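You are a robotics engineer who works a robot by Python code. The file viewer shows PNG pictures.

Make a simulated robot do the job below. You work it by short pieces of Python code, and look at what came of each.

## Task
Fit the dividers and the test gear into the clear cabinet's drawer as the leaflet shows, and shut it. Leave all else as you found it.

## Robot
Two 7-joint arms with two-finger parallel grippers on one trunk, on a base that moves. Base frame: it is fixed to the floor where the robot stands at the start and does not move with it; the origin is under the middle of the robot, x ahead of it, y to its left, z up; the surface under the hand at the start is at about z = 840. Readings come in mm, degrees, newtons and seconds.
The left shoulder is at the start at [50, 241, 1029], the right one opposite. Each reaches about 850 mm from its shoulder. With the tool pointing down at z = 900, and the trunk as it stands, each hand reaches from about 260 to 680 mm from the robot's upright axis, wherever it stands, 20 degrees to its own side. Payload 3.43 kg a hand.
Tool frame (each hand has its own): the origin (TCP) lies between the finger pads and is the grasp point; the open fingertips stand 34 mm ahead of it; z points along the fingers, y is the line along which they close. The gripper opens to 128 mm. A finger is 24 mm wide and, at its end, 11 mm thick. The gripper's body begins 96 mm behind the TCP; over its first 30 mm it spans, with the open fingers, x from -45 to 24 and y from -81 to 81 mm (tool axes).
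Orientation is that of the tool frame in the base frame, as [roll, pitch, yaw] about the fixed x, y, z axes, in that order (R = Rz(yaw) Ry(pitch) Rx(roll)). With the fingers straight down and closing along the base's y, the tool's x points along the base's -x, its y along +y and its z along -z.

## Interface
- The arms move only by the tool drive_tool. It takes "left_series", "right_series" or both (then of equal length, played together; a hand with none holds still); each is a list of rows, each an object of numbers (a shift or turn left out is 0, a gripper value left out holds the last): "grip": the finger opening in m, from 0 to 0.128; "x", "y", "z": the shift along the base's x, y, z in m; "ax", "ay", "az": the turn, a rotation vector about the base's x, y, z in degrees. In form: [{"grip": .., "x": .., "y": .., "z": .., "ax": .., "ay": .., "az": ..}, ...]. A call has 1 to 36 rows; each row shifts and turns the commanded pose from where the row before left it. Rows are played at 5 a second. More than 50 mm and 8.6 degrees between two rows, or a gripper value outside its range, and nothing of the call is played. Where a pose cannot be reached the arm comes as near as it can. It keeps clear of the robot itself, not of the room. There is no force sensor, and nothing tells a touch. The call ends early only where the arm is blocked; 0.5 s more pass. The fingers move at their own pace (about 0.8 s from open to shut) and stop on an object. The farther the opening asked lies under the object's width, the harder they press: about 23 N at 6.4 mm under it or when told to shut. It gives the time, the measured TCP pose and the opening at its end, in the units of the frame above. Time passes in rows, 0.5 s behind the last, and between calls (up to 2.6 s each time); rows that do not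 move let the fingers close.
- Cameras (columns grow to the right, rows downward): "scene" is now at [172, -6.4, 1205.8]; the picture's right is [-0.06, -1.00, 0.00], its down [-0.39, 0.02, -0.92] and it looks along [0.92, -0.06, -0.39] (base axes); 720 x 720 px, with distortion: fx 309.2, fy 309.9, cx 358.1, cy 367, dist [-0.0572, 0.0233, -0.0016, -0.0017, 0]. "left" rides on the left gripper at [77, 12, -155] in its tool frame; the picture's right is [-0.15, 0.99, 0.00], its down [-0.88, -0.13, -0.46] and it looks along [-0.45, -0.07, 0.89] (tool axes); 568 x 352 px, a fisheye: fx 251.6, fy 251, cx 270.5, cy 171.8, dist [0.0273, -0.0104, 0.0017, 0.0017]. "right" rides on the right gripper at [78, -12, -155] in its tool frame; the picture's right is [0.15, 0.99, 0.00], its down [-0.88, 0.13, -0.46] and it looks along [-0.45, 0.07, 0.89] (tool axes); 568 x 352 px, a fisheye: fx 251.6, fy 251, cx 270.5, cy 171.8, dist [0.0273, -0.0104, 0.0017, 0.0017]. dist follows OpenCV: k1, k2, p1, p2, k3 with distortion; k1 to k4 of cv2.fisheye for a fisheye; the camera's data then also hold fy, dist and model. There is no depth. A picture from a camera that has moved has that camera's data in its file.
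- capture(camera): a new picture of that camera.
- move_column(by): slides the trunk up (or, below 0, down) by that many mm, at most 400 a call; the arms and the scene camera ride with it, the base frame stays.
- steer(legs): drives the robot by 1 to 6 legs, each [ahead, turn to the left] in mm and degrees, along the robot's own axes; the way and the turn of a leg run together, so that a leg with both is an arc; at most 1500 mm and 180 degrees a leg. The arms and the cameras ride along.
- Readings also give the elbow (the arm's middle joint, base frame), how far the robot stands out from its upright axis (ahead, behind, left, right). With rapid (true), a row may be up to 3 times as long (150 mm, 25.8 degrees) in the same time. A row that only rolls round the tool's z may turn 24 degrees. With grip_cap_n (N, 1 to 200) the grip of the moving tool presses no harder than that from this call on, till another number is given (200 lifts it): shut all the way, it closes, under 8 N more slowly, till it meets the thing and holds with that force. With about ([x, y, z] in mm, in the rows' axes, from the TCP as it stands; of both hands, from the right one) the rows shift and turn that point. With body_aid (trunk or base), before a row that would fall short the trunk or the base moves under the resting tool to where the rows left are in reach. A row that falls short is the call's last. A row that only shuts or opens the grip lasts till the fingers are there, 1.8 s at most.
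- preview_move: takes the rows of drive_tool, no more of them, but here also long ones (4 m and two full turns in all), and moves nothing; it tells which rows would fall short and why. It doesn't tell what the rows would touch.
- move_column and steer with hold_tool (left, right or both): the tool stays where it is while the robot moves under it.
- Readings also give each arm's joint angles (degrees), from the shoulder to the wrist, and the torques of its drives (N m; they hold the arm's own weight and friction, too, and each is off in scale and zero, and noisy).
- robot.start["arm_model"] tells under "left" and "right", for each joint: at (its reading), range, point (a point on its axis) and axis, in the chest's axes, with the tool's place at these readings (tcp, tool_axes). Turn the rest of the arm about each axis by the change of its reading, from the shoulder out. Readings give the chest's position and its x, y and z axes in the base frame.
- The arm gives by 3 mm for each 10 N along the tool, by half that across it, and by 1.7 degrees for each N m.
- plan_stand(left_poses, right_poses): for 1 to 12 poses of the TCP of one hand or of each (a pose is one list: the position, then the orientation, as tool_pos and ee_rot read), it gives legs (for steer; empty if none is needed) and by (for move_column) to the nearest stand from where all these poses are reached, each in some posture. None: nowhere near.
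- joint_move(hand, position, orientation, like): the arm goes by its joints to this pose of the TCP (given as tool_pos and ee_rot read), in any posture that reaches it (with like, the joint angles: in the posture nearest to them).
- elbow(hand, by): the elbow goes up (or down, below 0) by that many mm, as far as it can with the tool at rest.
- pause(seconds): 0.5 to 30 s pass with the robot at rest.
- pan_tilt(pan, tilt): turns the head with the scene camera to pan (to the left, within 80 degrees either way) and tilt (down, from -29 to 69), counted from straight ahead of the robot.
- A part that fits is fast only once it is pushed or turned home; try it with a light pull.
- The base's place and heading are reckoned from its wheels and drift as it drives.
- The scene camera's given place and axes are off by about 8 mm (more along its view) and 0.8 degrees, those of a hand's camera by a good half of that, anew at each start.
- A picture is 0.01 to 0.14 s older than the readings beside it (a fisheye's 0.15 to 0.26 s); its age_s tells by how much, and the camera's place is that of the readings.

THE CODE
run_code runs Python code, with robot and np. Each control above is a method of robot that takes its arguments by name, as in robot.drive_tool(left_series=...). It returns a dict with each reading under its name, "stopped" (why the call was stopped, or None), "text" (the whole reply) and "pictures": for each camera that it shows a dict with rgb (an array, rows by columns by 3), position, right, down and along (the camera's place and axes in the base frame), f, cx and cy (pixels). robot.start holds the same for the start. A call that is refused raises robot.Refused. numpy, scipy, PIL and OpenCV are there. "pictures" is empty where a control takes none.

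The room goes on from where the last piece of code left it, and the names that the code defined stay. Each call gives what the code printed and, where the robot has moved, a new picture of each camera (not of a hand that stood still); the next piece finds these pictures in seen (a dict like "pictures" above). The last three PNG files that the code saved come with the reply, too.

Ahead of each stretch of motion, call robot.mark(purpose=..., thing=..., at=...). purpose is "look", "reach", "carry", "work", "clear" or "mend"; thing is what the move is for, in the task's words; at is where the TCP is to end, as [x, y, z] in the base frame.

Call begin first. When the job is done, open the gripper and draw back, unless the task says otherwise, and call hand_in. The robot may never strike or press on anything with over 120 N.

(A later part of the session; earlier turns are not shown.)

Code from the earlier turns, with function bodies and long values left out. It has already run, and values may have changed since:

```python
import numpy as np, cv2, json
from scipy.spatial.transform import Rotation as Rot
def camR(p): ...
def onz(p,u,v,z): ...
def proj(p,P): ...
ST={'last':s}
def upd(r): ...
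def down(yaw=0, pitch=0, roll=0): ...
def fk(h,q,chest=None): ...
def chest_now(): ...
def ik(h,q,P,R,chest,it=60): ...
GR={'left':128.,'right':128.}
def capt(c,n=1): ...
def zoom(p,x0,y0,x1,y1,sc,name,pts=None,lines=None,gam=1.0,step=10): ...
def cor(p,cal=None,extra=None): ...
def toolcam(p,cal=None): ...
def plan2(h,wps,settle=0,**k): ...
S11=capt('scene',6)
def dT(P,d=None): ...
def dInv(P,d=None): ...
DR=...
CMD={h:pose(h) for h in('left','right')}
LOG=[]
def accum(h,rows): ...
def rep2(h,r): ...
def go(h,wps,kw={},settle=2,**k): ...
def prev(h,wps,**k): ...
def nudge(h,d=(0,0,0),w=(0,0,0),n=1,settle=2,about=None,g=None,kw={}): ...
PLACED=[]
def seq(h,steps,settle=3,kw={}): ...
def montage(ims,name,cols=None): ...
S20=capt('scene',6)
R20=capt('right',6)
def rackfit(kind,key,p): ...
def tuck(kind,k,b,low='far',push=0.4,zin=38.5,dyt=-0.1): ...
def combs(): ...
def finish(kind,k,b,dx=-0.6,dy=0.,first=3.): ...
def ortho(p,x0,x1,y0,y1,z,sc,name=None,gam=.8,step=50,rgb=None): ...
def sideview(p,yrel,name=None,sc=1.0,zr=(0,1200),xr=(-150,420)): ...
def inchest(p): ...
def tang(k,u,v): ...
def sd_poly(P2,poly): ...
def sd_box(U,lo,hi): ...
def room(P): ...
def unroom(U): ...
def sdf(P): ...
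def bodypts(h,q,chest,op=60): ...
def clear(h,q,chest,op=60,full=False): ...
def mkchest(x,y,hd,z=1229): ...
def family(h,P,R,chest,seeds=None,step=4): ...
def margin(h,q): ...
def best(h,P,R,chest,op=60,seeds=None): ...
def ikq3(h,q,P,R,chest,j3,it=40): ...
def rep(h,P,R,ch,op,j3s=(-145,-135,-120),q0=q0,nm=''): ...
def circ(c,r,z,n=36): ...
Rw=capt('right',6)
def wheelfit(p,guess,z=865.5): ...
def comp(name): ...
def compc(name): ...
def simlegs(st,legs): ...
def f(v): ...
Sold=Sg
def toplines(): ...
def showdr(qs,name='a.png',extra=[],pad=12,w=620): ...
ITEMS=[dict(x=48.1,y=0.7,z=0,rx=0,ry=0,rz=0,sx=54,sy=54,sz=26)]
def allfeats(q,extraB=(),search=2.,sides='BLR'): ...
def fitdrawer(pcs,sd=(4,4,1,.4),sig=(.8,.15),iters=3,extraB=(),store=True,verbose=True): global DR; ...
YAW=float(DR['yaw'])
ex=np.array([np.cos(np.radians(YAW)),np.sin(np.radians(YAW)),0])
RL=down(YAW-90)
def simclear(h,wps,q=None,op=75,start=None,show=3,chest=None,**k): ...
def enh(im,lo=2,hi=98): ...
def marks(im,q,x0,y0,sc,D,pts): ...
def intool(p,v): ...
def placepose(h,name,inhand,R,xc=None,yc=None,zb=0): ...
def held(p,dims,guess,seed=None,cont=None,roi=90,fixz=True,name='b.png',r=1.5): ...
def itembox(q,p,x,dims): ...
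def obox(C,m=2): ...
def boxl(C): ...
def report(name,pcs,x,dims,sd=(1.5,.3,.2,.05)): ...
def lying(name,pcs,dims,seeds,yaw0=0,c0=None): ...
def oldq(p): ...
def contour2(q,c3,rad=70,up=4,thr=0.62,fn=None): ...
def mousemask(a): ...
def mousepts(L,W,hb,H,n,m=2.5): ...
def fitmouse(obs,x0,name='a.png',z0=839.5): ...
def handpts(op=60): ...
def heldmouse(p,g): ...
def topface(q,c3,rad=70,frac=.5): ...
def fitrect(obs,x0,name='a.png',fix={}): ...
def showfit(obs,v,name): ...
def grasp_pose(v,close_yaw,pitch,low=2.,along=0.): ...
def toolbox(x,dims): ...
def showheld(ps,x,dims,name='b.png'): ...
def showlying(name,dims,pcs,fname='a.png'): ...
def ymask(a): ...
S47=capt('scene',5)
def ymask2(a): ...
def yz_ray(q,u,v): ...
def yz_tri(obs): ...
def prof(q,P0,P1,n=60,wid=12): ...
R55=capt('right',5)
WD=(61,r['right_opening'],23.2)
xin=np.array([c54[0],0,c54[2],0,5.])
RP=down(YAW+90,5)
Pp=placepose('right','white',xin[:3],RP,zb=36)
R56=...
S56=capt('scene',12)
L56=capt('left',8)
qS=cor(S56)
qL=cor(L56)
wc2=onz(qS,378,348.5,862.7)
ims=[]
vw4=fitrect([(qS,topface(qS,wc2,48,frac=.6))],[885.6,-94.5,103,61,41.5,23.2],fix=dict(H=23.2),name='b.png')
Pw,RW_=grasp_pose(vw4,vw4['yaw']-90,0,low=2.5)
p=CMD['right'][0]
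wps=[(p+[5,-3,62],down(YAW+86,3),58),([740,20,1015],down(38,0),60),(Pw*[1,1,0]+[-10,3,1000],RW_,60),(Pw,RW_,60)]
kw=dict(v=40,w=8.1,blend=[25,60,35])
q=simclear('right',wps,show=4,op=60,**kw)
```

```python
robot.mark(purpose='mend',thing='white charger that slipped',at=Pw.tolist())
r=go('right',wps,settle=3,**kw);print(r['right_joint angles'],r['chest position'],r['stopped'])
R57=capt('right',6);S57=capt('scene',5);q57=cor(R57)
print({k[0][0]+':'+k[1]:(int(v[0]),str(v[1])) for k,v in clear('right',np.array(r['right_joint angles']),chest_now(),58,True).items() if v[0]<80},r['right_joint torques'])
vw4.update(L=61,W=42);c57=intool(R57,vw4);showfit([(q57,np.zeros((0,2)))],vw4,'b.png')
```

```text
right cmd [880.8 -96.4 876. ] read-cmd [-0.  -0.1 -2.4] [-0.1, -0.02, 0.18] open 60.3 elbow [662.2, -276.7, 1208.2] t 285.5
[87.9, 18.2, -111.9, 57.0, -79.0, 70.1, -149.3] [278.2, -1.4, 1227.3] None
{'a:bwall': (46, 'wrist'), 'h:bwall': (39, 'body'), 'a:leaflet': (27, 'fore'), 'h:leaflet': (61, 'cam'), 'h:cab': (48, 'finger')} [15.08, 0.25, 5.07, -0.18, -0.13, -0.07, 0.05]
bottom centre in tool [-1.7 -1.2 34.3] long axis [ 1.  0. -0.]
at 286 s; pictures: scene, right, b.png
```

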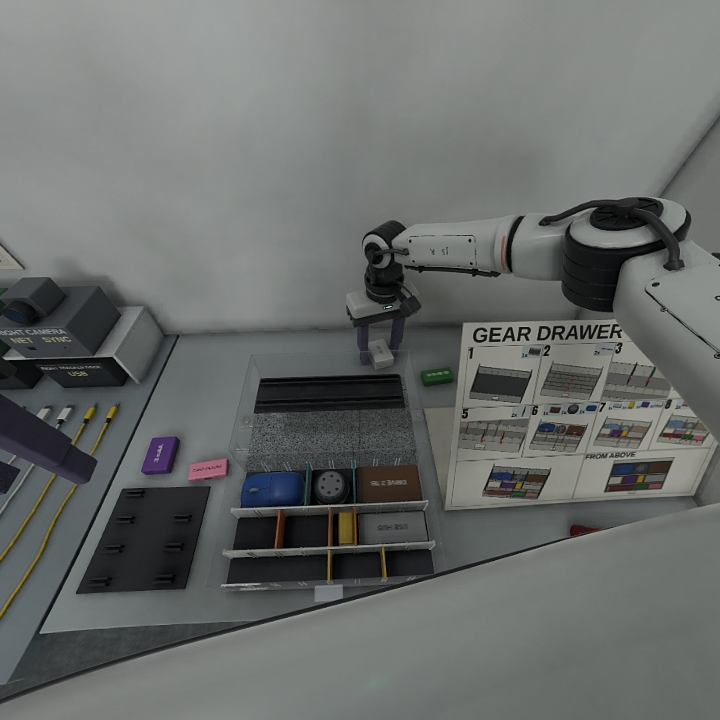

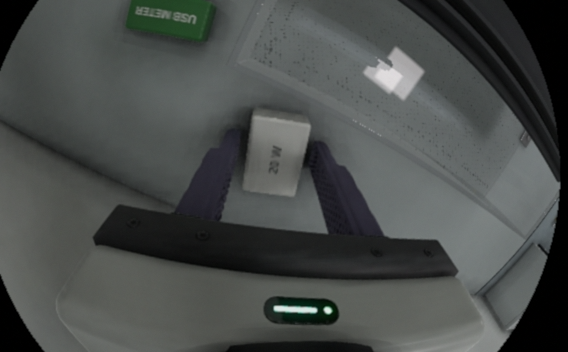

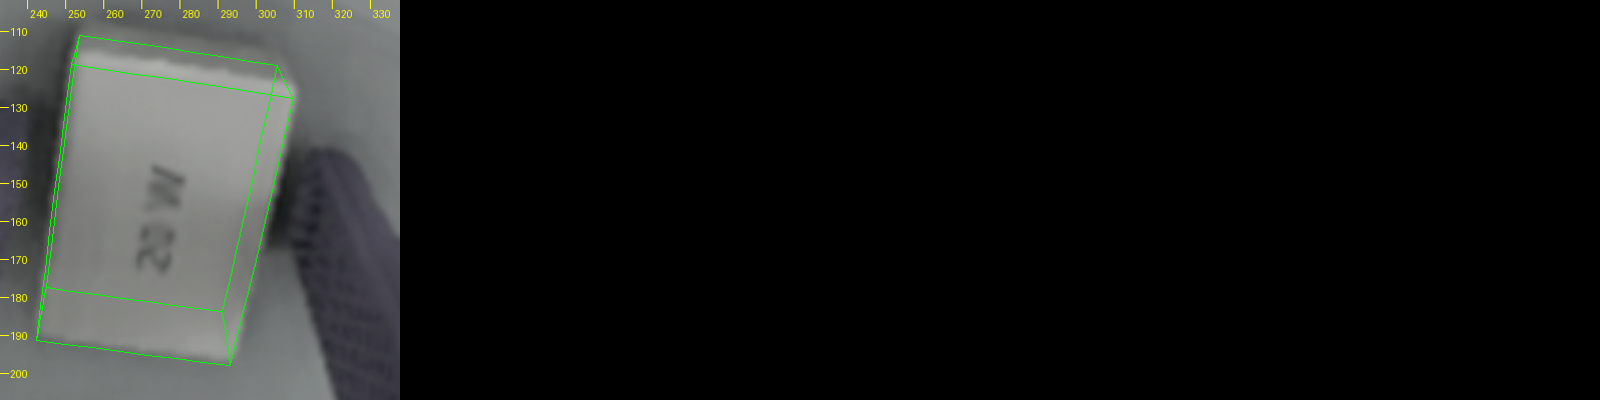

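```python
r=nudge('right',(0,0,1.0),g=0,settle=0,kw=dict(grip_cap_n=200));R58=capt('right',5);print(r['right_joint torques'])
p=CMD['right'][0]
robot.mark(purpose='carry',thing='white charger, to the left of the middle row',at=Pp.tolist())
r=go('right',[(p+[0,0,45],RW_)],v=18,settle=2);R59=capt('right',5);print(r['right_joint torques'])
xin=np.array([0,0,35.6,0,0.]);WD=(61.5,r['right_opening'],23.2);showheld([R58,R59],xin,WD)
```

```text
right cmd [880.8 -96.4 877. ] read-cmd [-1.2 -0.3 -2.8] [-0.1, -0.02, 0.18] open 42.0 elbow [661.9, -280.4, 1210.0] t 286.9
[15.18, -0.22, 4.9, -0.61, -0.17, -0.02, 0.11]
right cmd [880.8 -96.4 922. ] read-cmd [ 0.1  0.3 -0.5] [-0.1, -0.02, 0.18] open 42.0 elbow [660.5, -289.0, 1232.3] t 288.2
[15.04, -0.6, 5.93, -0.89, -0.12, 0.03, 0.06]
at 288 s; pictures: scene, right, b.png
```

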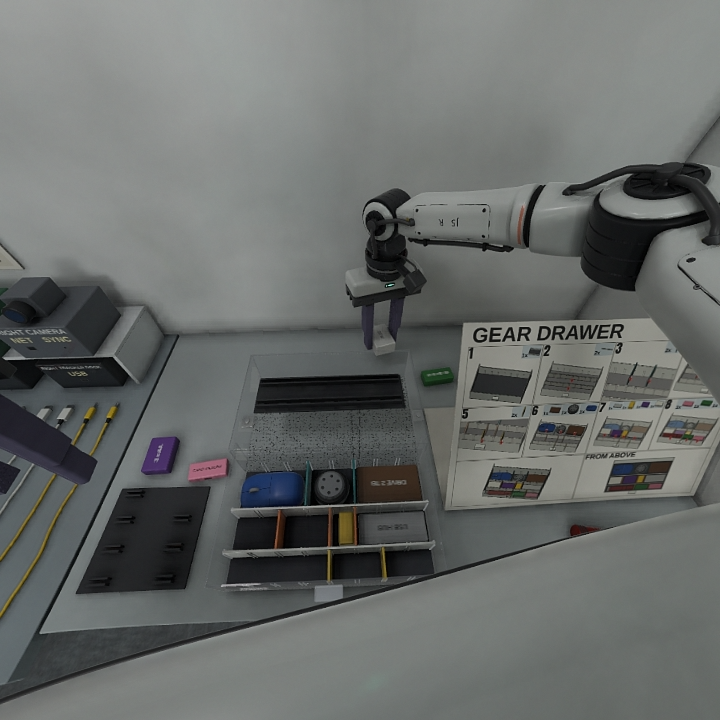

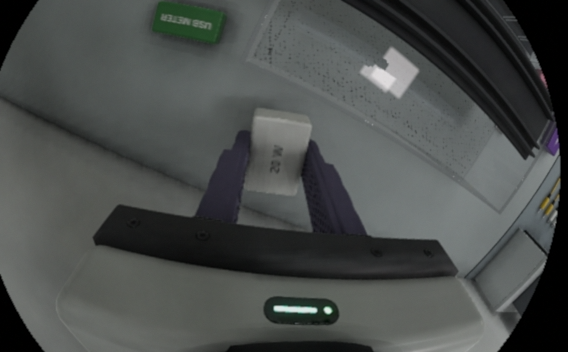

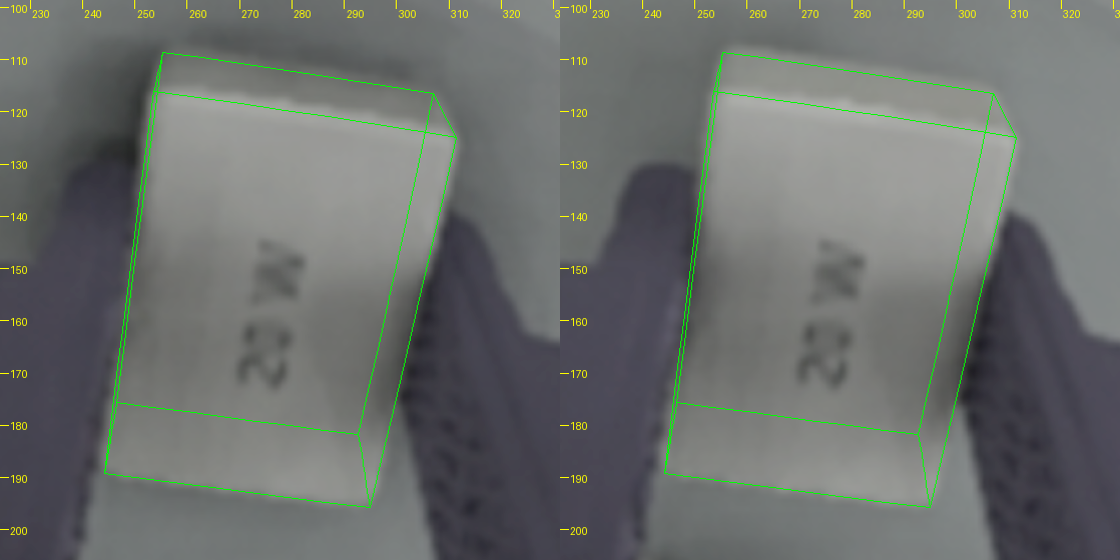

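```python
RP=down(YAW+90);Pp=placepose('right','white',xin[:3],RP,zb=41)
p=CMD['right'][0]
wps=[(p*[1,1,0]+[-6,2,1000],down(13)),([730,25,1005],down(38)),(Pp*[1,1,0]+[8,-5,992],down(YAW+86)),(Pp+[0,0,14],RP)]
kw=dict(v=30,w=7,blend=[30,60,30]);simclear('right',wps,show=0,op=43,**kw);prev('right',wps,**kw)
r=go('right',wps,settle=3,**kw);print(r['right_joint angles'],r['chest position'],r['stopped'],r['right_joint torques'])
R60=capt('right',6);S60=capt('scene',5);L60=capt('left',5)
showheld([R59,R60],xin,WD)
V,D=report('white',[R60,S60,L60],xin,WD)
```

```text
19 rows, err 0.0 {'a:bwall': (47, 'wrist', 0), 'h:bwall': (41, 'body', 0), 'a:leaflet': (67, 'fore', 0), 'h:leaflet': (67, 'cam', 0), 'h:cab': (28, 'finger', 11)}
19 every row is in reach
right cmd [535.2 135.2 940.4] read-cmd [-1.3  0.6 -0.9] [0.41, 0.18, 0.34] open 42.0 elbow [648.5, -128.9, 1267.5] t 292.7
[98.2, -9.6, -105.5, 102.3, -85.5, 71.5, -150.2] [278.4, -1.3, 1227.7] None [9.81, 1.27, 7.12, 0.33, -0.15, 0.07, 0.06]
drawer [545.52, 24.92, 849.77, -3.2] shift [0.44, 0.02, -0.0, -0.02]
   right 46 0.36 [-0.89, -0.21, 0.59, -0.01, 0.07, 0.1]
   scene 67 0.65 [0.12, 0.04, -0.62, 0.05, 0.08, 0.1]
   left 5 0.11 [0.56, -0.06, 0.08, -0.01, -0.07, 0.04]
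bottom centre [-19.  111.   53.2] compartment centre [-16.  109.5] tool x yaw in drawer -89.8
gaps to walls: bottom x 1.8 7.8 y 6.1 3.2 | all x 1.8 7.7 y 6.0 3.2 | bottom z 52.9..53.5
 fingertip -1 [[2.0, 123.1, 54.8], [2.0, 99.1, 54.6], [13.0, 123.1, 54.8], [13.0, 99.1, 54.6]]
 fingertip 1 [[-40.0, 122.9, 55.0], [-40.0, 98.9, 54.8], [-51.0, 122.9, 55.0], [-51.0, 98.9, 54.8]]
at 293 s; pictures: scene, right, b.png, a.png
```

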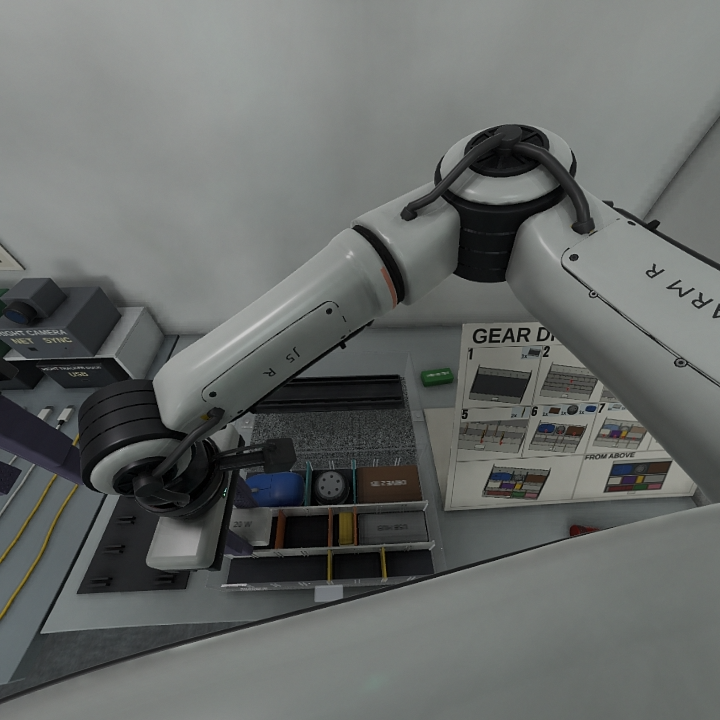

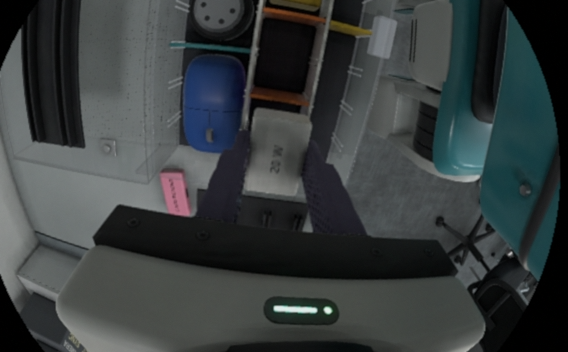

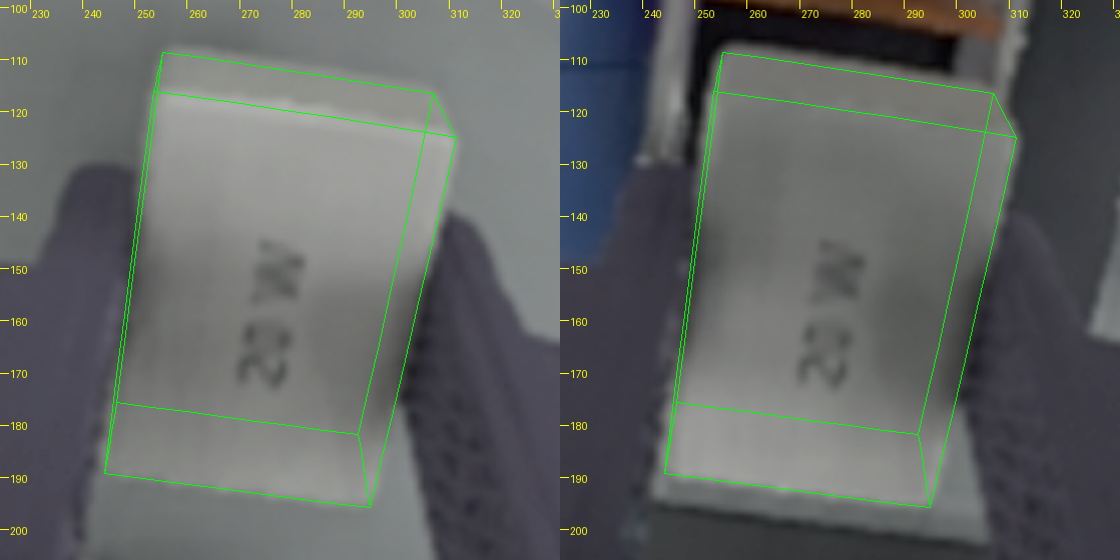

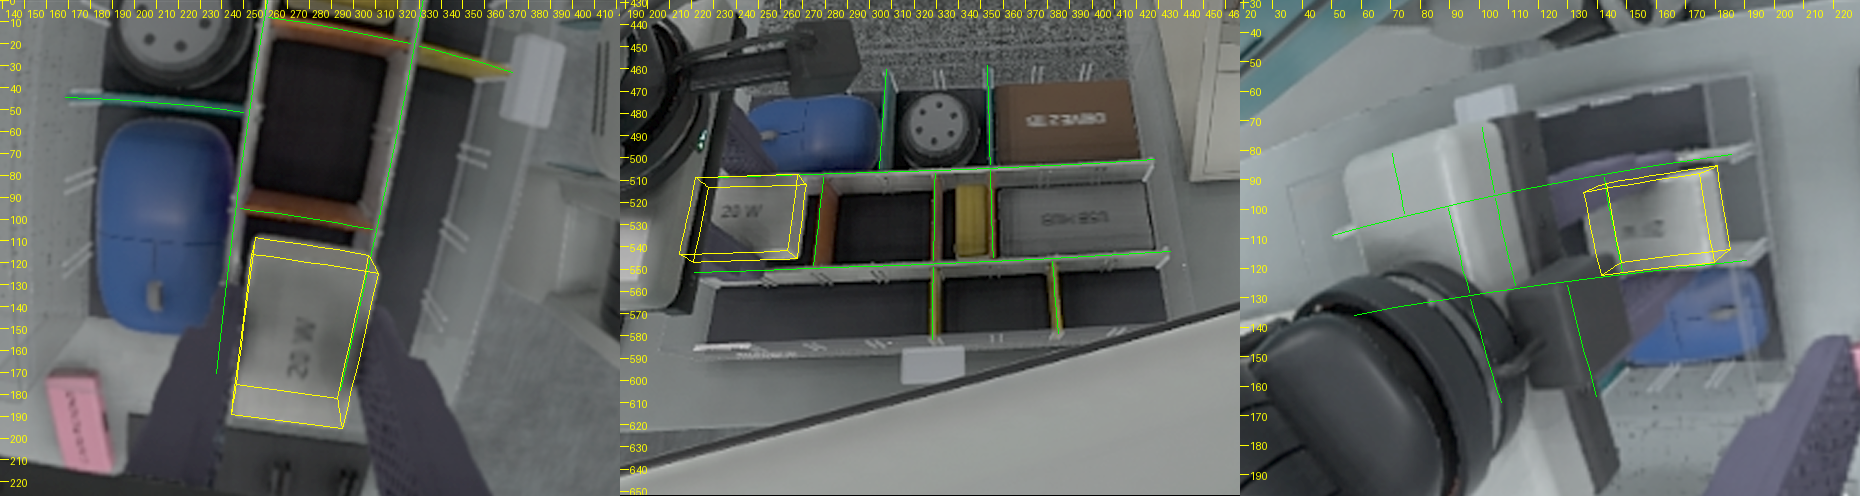

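```python
def force(h,r0,r1):
    q=np.array(r1[h+'_joint angles']);t,Rt,pts,axs=fk(h,q,chest_now());J=np.cross(axs,(t+Rt[:,2]*34)-pts)/1000
    d=np.array(r1[h+'_joint torques'])-np.array(r0[h+'_joint torques']);w=1/np.array([.5,.5,.5,.4,.15,.15,.1])
    return np.round(np.linalg.lstsq(-J*w[:,None],d*w,rcond=None)[0],1)
r=seq('right',[([2.2,-0.9,-5],[0,0,0],None,1),([0.6,-0.3,-4],[0,0,0],None,1),([0,0,-2.2],[0,0,0],None,1)],settle=3)
R61=capt('right',6);S61=capt('scene',5);L61=capt('left',5);print('force',force('right',R60['r'],r))
V,D=report('white',[R61,S61,L61],xin,WD)
```

```text
right cmd [537.9 133.8 929.2] read-cmd [-1.9  0.3 -2. ] [0.41, 0.18, 0.34] open 42.0 elbow [647.3, -130.8, 1257.6] t 294.0
force [ 0.  -0.3  0.8]
drawer [545.16, 24.91, 849.78, -3.2] shift [-0.37, -0.03, 0.01, -0.01]
   right 45 0.48 [-0.09, 0.53, 0.27, -0.03, -0.01, -0.04]
   scene 64 0.64 [-0.1, -0.16, -0.58, 0.07, 0.1, 0.11]
   left 5 0.15 [0.37, -0.06, 0.09, -0.01, -0.04, 0.02]
bottom centre [-16.5 109.6  42.6] compartment centre [-16.  109.5] tool x yaw in drawer -89.8
gaps to walls: bottom x 4.3 5.4 y 4.8 4.5 | all x 4.3 5.3 y 4.6 4.5 | bottom z 42.4..42.8
 fingertip -1 [[4.4, 121.7, 44.2], [4.5, 97.7, 44.1], [15.4, 121.7, 44.2], [15.5, 97.7, 44.0]]
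 fingertip 1 [[-37.6, 121.6, 44.3], [-37.5, 97.6, 44.2], [-48.6, 121.5, 44.3], [-48.5, 97.5, 44.2]]
at 294 s; pictures: scene, right, a.png
```

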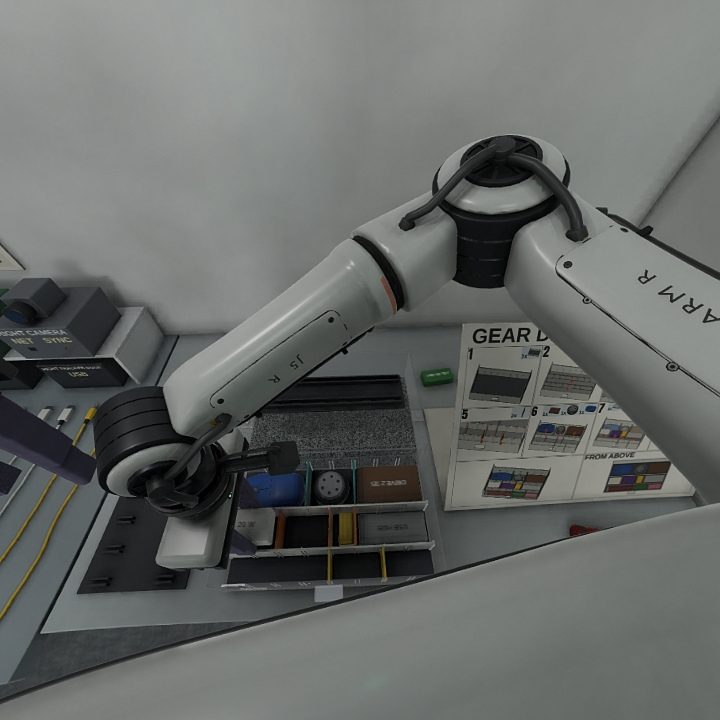

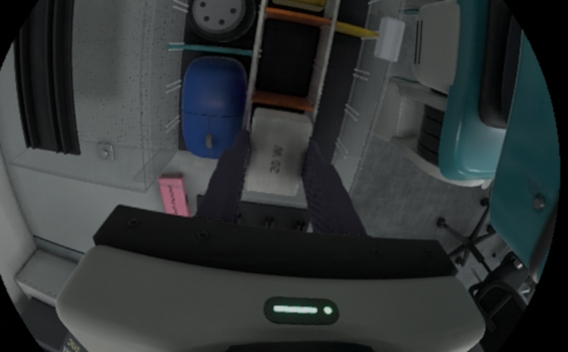

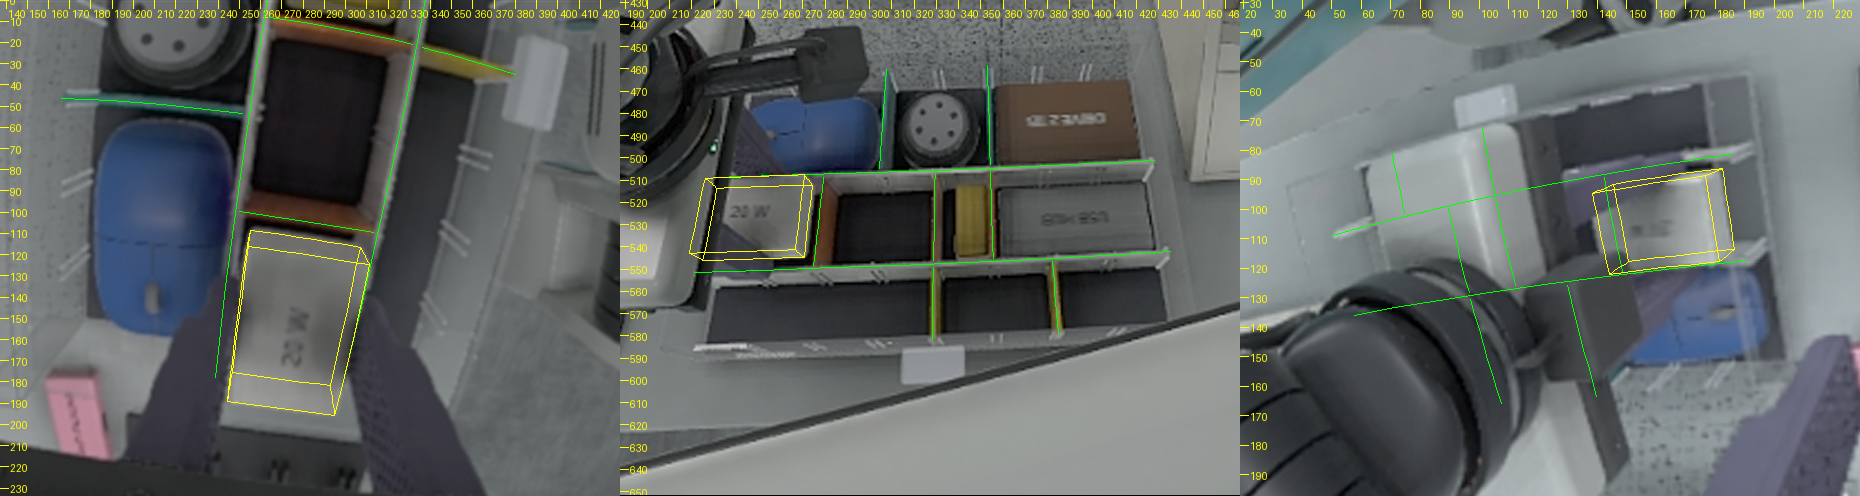

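```python
r=nudge('right',0.3*ex+[0,0,-1.5],g=52,settle=2)
R62=capt('right',6);S62=capt('scene',5);L62=capt('left',5)
b=showlying('white',(61.5,42,23.2),[R62,S62,L62])
```

```text
right cmd [538.2 133.8 927.7] read-cmd [-1.3  0.5 -1.6] [0.01, 0.2, 0.23] open 52.0 elbow [645.6, -125.6, 1257.6] t 295.3
at 295 s; pictures: scene, right, a.png
```

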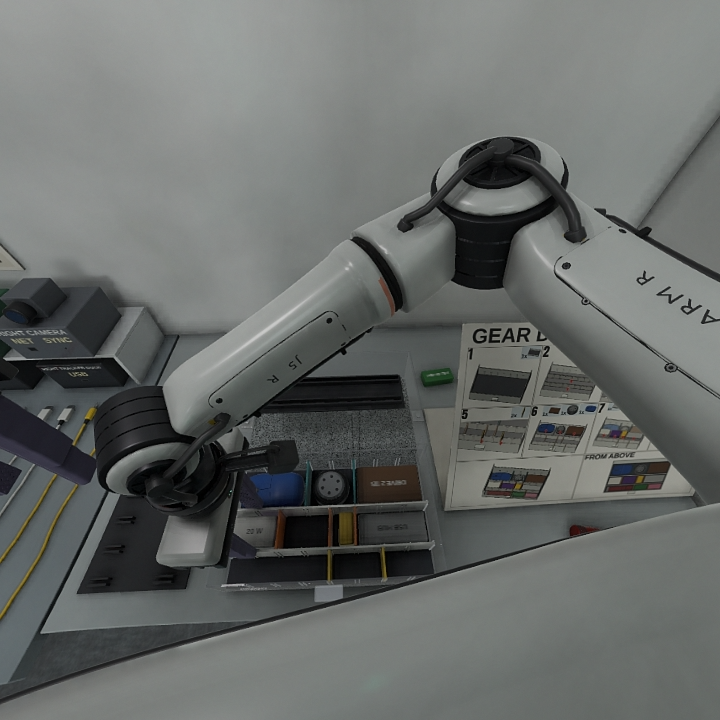

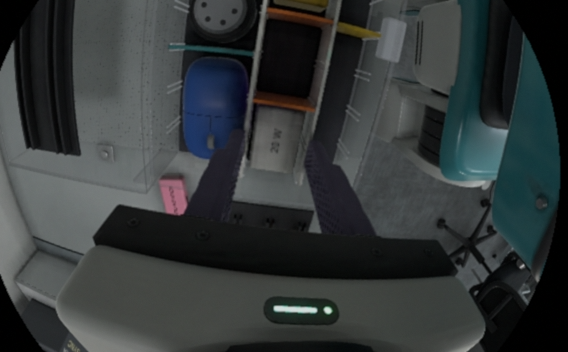

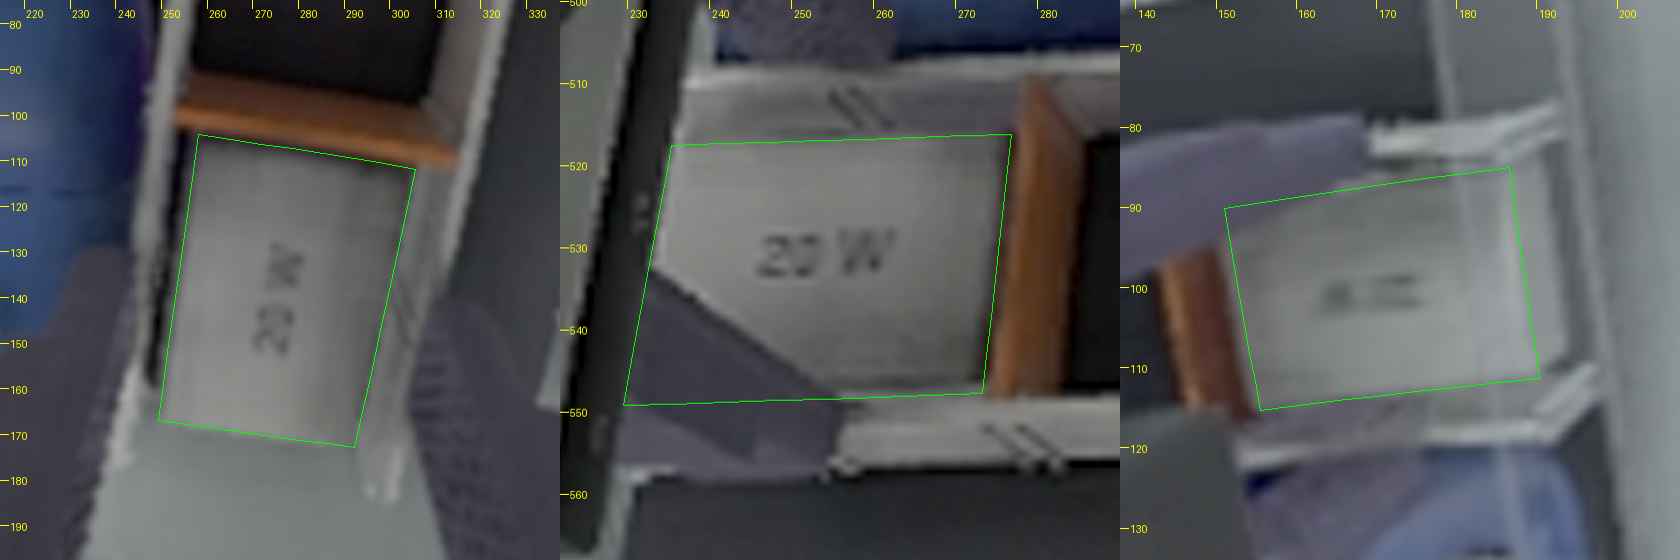

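```python
ITEMS.append(b)
def redmask(a): return (a[...,0]>1.6*a[...,1])&(a[...,0]>25)
tc=np.array([474,-398,852.]);ims=[]
QT=[oldq(Rw),oldq(R20),oldq(S20),oldq(Sold),oldq(S11)]
for q in QT[:4]:
    u,v=proj(q,tc)[0];s=q['f']*95/np.linalg.norm(tc-q['position']);ims.append(zoom(q,u-s,v-s,u+s,v+s,250/s,None,gam=.6).resize((500,500)))
montage(ims,'a.png',4)
ims=[ortho(q,420,530,-490,-300,852,4.5,step=10,gam=.6) for q in(QT[0],QT[3])];montage(ims,'b.png',2)
for st in[(200,-12,6.7),(215,-10,6.7),(185,-14,6.7)]:
    ch=mkchest(*st,z=1228);print(st)
    rep('right',np.array([805.6,-208.5,876]),down(-85.7),ch,45,j3s=(-122,-110),nm='green')
    rep('right',np.array([474,-398,876]),down(-103),ch,45,j3s=(-135,-122,-110),nm='torch',q0=np.array([115,70,-120,130,-90,70,-40.]))
```

```text
(200, -12, 6.7)
   green -122 err 0 [  94   30 -122   64  -73   65  -59] el [ 572 -352 1234] {'a:leaflet': (8, 'fore'), 'h:leaflet': (18, 'body'), 'h:cab': (56, 'finger')}
   green -110 err 0 [  88   32 -110   64  -82   70  -57] el [ 567 -363 1211] {'a:leaflet': (1, 'fore'), 'h:leaflet': (18, 'body'), 'h:cab': (56, 'finger')}
   torch -135 err 0 [ 113  113 -135  135 -113   80  -43] el [ 219 -545 1172] {'a:rwall': (-59, 'elbow'), 'h:leaflet': (25, 'finger')}
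   torch -122 err 0 [  95  108 -122  135 -111   72  -40] el [ 235 -553 1210] {'a:rwall': (-66, 'elbow'), 'h:leaflet': (25, 'finger')}
   torch -110 err 0 [  80  106 -110  135 -110   68  -38] el [ 247 -555 1233] {'a:rwall': (-67, 'elbow'), 'h:leaflet': (25, 'finger')}
(215, -10, 6.7)
   green -122 err 0 [  94   33 -122   69  -75   64  -56] el [ 581 -364 1238] {'a:leaflet': (11, 'fore'), 'h:leaflet': (18, 'body'), 'h:cab': (56, 'finger')}
   green -110 err 0 [  88   35 -110   69  -84   70  -54] el [ 576 -374 1213] {'a:leaflet': (2, 'fore'), 'h:leaflet': (18, 'body'), 'h:cab': (56, 'finger')}
   torch -135 err 0 [ 114  118 -135  136 -115   82  -46] el [ 211 -535 1161] {'a:rwall': (-50, 'elbow'), 'h:leaflet': (25, 'finger')}
   torch -122 err 0 [  94  112 -122  136 -112   72  -42] el [ 232 -547 1210] {'a:rwall': (-61, 'elbow'), 'h:leaflet': (25, 'finger')}
   torch -110 err 0 [  79  109 -110  136 -111   67  -39] el [ 247 -550 1238] {'a:rwall': (-63, 'elbow'), 'h:leaflet': (25, 'finger')}
(185, -14, 6.7)
   green -122 err 0 [  92   27 -122   57  -70   66  -62] el [ 562 -339 1229] {'a:leaflet': (5, 'fore'), 'h:leaflet': (18, 'body'), 'h:cab': (56, 'finger')}
   green -110 err 0 [  87   29 -110   57  -80   71  -61] el [ 558 -349 1208] {'a:leaflet': (0, 'fore'), 'h:leaflet': (18, 'body'), 'h:cab': (56, 'finger')}
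   torch -135 err 0 [ 113  109 -135  132 -112   78  -42] el [ 225 -552 1182] {'a:rwall': (-66, 'elbow'), 'h:leaflet': (25, 'finger')}
   torch -122 err 0 [  96  105 -122  132 -110   72  -39] el [ 239 -557 1211] {'a:rwall': (-70, 'elbow'), 'h:leaflet': (25, 'finger')}
   torch -110 err 0 [  82  103 -110  132 -108   68  -38] el [ 248 -558 1229] {'a:rwall': (-71, 'elbow'), 'h:leaflet': (25, 'finger')}
at 295 s; pictures: a.png, b.png
```

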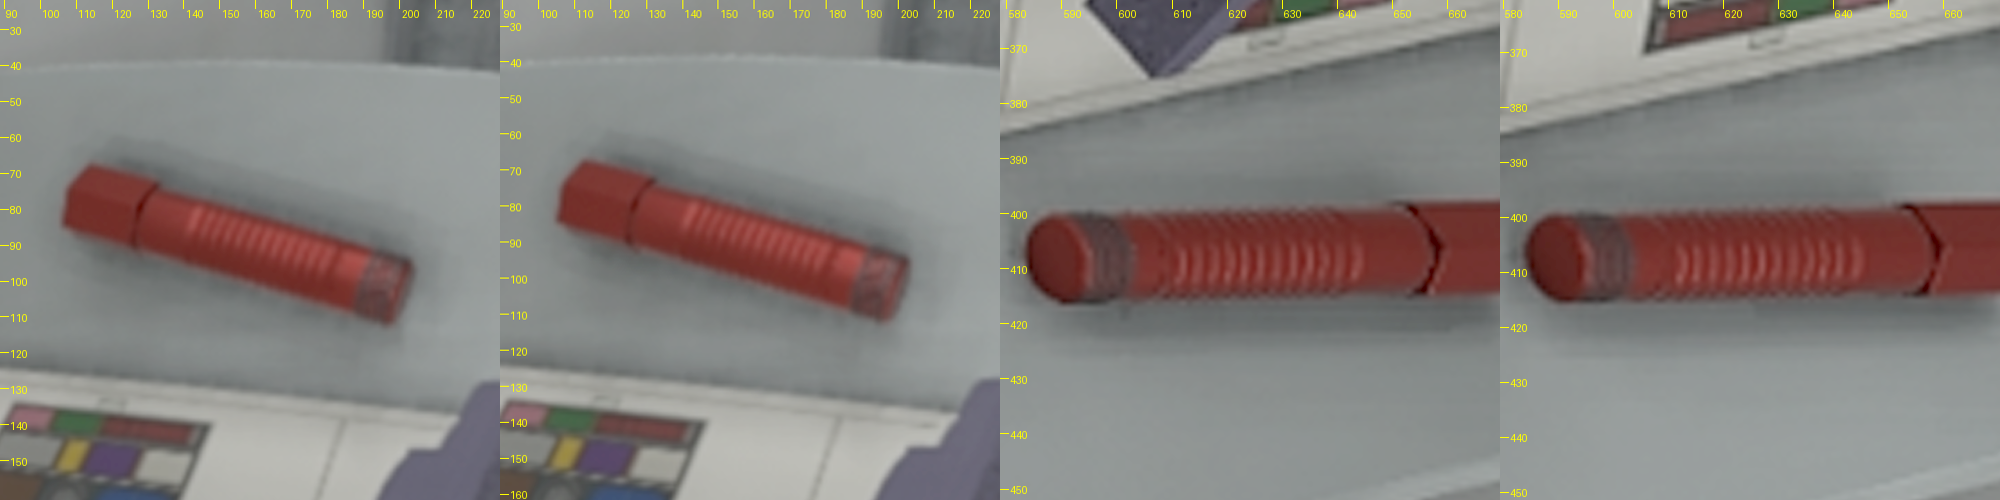

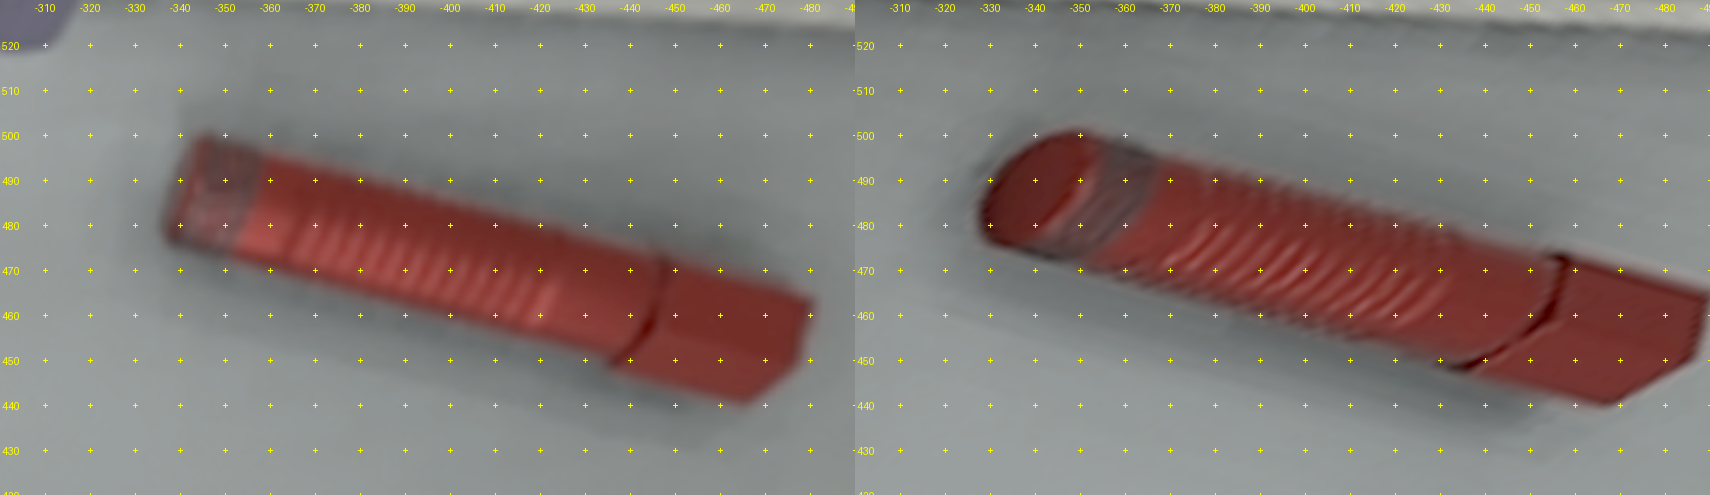

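```python
def go3(wl,wr,kl={},kr={},dl=0,dr=0,settle=3,preview=False):
    a,gl=plan2('left',wl,start=CMD['left'],**kl) if wl else ([],GR['left']);b,gr=plan2('right',wr,start=CMD['right'],**kr) if wr else ([],GR['right'])
    Z=lambda n:[dict(x=0.) for _ in range(n)]
    a=Z(dl)+a;b=Z(dr)+b;n=max(len(a),len(b))+settle;a+=Z(n-len(a));b+=Z(n-len(b))
    if preview:
        ch=chest_now();S={h:[np.array(ST['last'][h+'_joint angles'],float),np.array(CMD[h][0],float),CMD[h][1]] for h in('left','right')};dm=(1e9,)
        for i in range(n):
            B={}
            for h,rows in(('left',a),('right',b)):
                r=rows[i];s=S[h];s[1]=s[1]+1000*np.array([r.get(k,0) for k in'xyz']);s[2]=Rot.from_rotvec([r.get(k,0) for k in('ax','ay','az')],degrees=True)*s[2];s[0]=ik(h,s[0],s[1],s[2],ch)[0];B[h]=bodypts(h,s[0],ch,40)
            A_,B_=B['left'][0],B['right'][0];d=np.linalg.norm(A_[:,None,:3]-B_[None,:,:3],axis=2)-A_[:,3:]-B_[:,3];j=np.unravel_index(d.argmin(),d.shape)
            if d.min()<dm[0]:dm=(round(d.min()),i,B['left'][1][j[0]],B['right'][1][j[1]])
        print(n,'rows; hands apart',dm,np.round(S['left'][0]),np.round(S['right'][0]));print(robot.preview_move(left_series=a[:36],right_series=b[:36])['text']);return
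    for i in range(0,n,36):
        r=upd(robot.drive_tool(left_series=a[i:i+36],right_series=b[i:i+36]))
        if r.get('stopped'):print('STOPPED',r['stopped']);break
    GR['left']=gl;GR['right']=gr;accum('left',a);accum('right',b);rep2('left',r);rep2('right',r);return r
RB_=down(YAW+180);RR=down(YAW+90)
Pd=dT([PLACED[5]['x'],PLACED[5]['y'],40.6-9.5+34])[0];print(Pd)
Rpark=np.array([595,-135,1050.]);p=CMD['right'][0]
wr=[(p+[4,-4,62],RR,52),(Rpark,RR,0)]
wl=[([556,200,1060],down(80),40),(Pd+[0,8,70],down(YAW+172),13),(Pd+[0,0,16],RB_,13)]
kl=dict(v=40,w=8.1,blend=[40,30]);kr=dict(v=42,blend=25)
go3(wl,wr,kl,kr,dl=2,preview=True);simclear('left',wl,show=6,op=20,**kl);simclear('right',wr,show=0,op=30,**kr)
```

```text
[529.2  25.8 914.9]
29 rows; hands apart (35, 0, 'body', 'wrist') [ 114.   18. -147.  118.  159.  -16.  172.] [  83.   48.  -69.  136.  -81.  104. -172.]
left hand would fall short: row 19, 20, 21, 22, 23, 24, 25, 26 (row 19: joint 5, 7 at its end (1 is at the shoulder); short by 7.0 mm and 3.0 degrees; no clear posture reaches the last pose from here; it does with the base -200.0 mm ahead and 0.0 to the left; it does with the tool turned by [-20.0, 22.0, 0.0] degrees about the base axes; with body_aid the robot looks for a place from which the rows are in reach)
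   0 [ 559  284 1098] [ 129   65 -109  132  113  -92   64] el [ 386  529 1315] err 0.0
   6 [ 557  229 1073] [ 129   53 -113  135  112  -81  122] el [ 431  499 1346] err 0.0
   12 [ 550  162 1043] [ 146   26 -134  136  123  -52  172] el [ 456  386 1456] err 0.0
   18 [ 536   73 1003] [ 148    5 -147  128  159  -30  172] el [ 473  280 1483] err 44.4
   23 [529  26 931] [ 114   18 -147  118  159  -16  172] el [ 567  360 1336] err 71.2
24 rows, err 71.2 {'h:cab': (20, 'body', 23)}
10 rows, err 0.0 {'a:leaflet': (65, 'elbow', 9), 'h:leaflet': (28, 'finger', 9), 'h:cab': (68, 'finger', 0)}
at 295 s; pictures: scene
```

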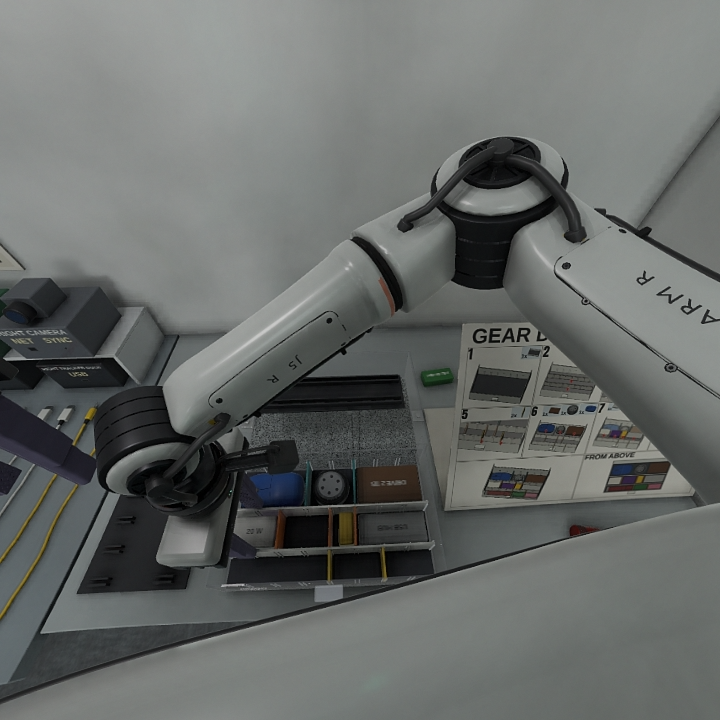

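```python
Rpark=np.array([790,-85,1022.]);RB_=down(YAW-180)
wr=[(p+[10,-6,66],down(YAW+80),52),([680,10,1015],down(0),20),(Rpark,RL,0)]
wl=[([560,255,1075],down(-80),40),(Pd+[6,25,75],down(YAW-168),13),(Pd+[0,0,16],RB_,13)]
kl=dict(v=40,w=8.1,blend=[30,30]);kr=dict(v=42,w=8.1,blend=[25,40])
go3(wl,wr,kl,kr,dl=1,preview=True);simclear('left',wl,show=6,op=20,**kl);simclear('right',wr,show=6,op=30,**kr)
```

```text
29 rows; hands apart (36, 0, 'body', 'wrist') [  97.    8. -107.  124.   86.  -73.  -74.] [ 113.   28. -118.   90.  -68.   74.  -26.]
every row is in reach
   0 [ 559  287 1098] [ 128   66 -108  132  113  -93   56] el [ 384  531 1313] err 0.0
   6 [ 560  266 1083] [ 123   62 -105  134  111  -90   13] el [ 406  524 1311] err 0.0
   12 [ 555  218 1060] [ 117   53 -102  136  108  -85  -23] el [ 453  500 1314] err 0.0
   18 [ 543  112 1015] [ 108   29 -100  134  100  -78  -48] el [ 552  407 1309] err 0.0
   24 [529  26 931] [  97    8 -107  124   86  -73  -74] el [ 603  303 1257] err 0.0
25 rows, err 0.0 {}
   0 [541 132 948] [  99   -8 -104  103  -84   73 -148] el [ 647 -136 1272] err 0.0
   6 [ 616   67 1005] [ 107    8 -103  106  -77   75 -116] el [ 655 -223 1311] err 0.0
   12 [ 690    1 1015] [ 110   20 -108  103  -74   75  -83] el [ 647 -288 1323] err 0.0
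   18 [ 751  -51 1020] [ 112   26 -114   97  -71   75  -49] el [ 637 -320 1329] err 0.0
   23 [ 790  -85 1022] [ 113   28 -118   90  -68   74  -26] el [ 633 -331 1332] err 0.0
24 rows, err 0.0 {'h:leaflet': (42, 'body', 20), 'h:cab': (41, 'finger', 10)}
at 295 s; pictures: scene
```

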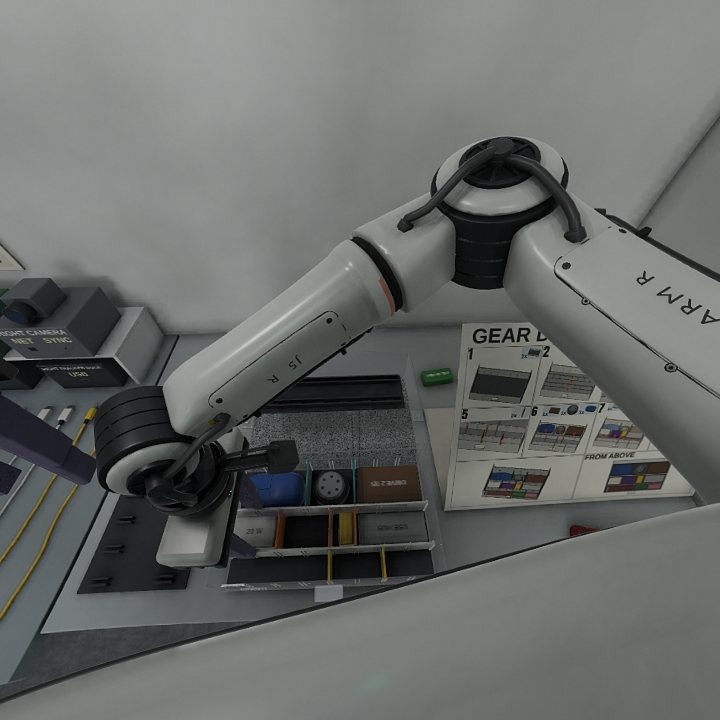

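```python
wl[-1]=(Pd+[0.5,0.8,3.5],RB_,13)
robot.mark(purpose='mend',thing='orange divider of slot 4, to free the yellow box that lies on its side',at=Pd.tolist())
r=go3(wl,wr,kl,kr,dl=1)
L63=capt('left',8);S63=capt('scene',6);R63=capt('right',5)
V=fitdrawer([L63,S63,R63],sd=(1.5,.3,.2,.05),sig=(1.,.15))
def toolind(q,p):
    qt=toolcam(p);Rc=camR(q)@camR(qt).T;t=np.array(q['position'])-Rc@qt['position'];Rz=Rot.from_euler('z',DR['yaw'],degrees=True).as_matrix()
    return dInv(t)[0],Rz.T@Rc
t63,M63=toolind(V[0],L63);print(t63+34*M63[:,2],np.round(M63,4))
zoom(V[0],180,60,360,220,6,'a.png',gam=.7,lines=toplines())
```

```text
left cmd [529.7  26.6 918.4] read-cmd [-0.6 -1.  -0.5] [0.11, 0.09, -0.17] open 13.1 elbow [603.8, 304.7, 1246.7] t 301.2
right cmd [ 790.  -85. 1022.] read-cmd [ 1.3  1.9 -2.1] [-0.19, 0.11, 0.53] open 0.1 elbow [631.2, -328.5, 1336.2] t 301.2
drawer [546.15, 24.68, 849.75, -3.22] shift [1.0, -0.18, -0.03, -0.01]
   left 55 0.37 [0.25, 1.16, 0.84, 0.06, 0.05, -0.04]
   scene 26 0.39 [-0.11, 0.28, 0.04, 0.04, 0.0, 0.06]
   right 32 0.56 [-0.47, 0.53, -0.17, 0.02, 0.03, 0.05]
[-16.7   2.1  34.4] [[ 1. -0. -0.]
 [-0. -1.  0.]
 [-0. -0. -1.]]
at 301 s; pictures: scene, right, left, a.png
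```

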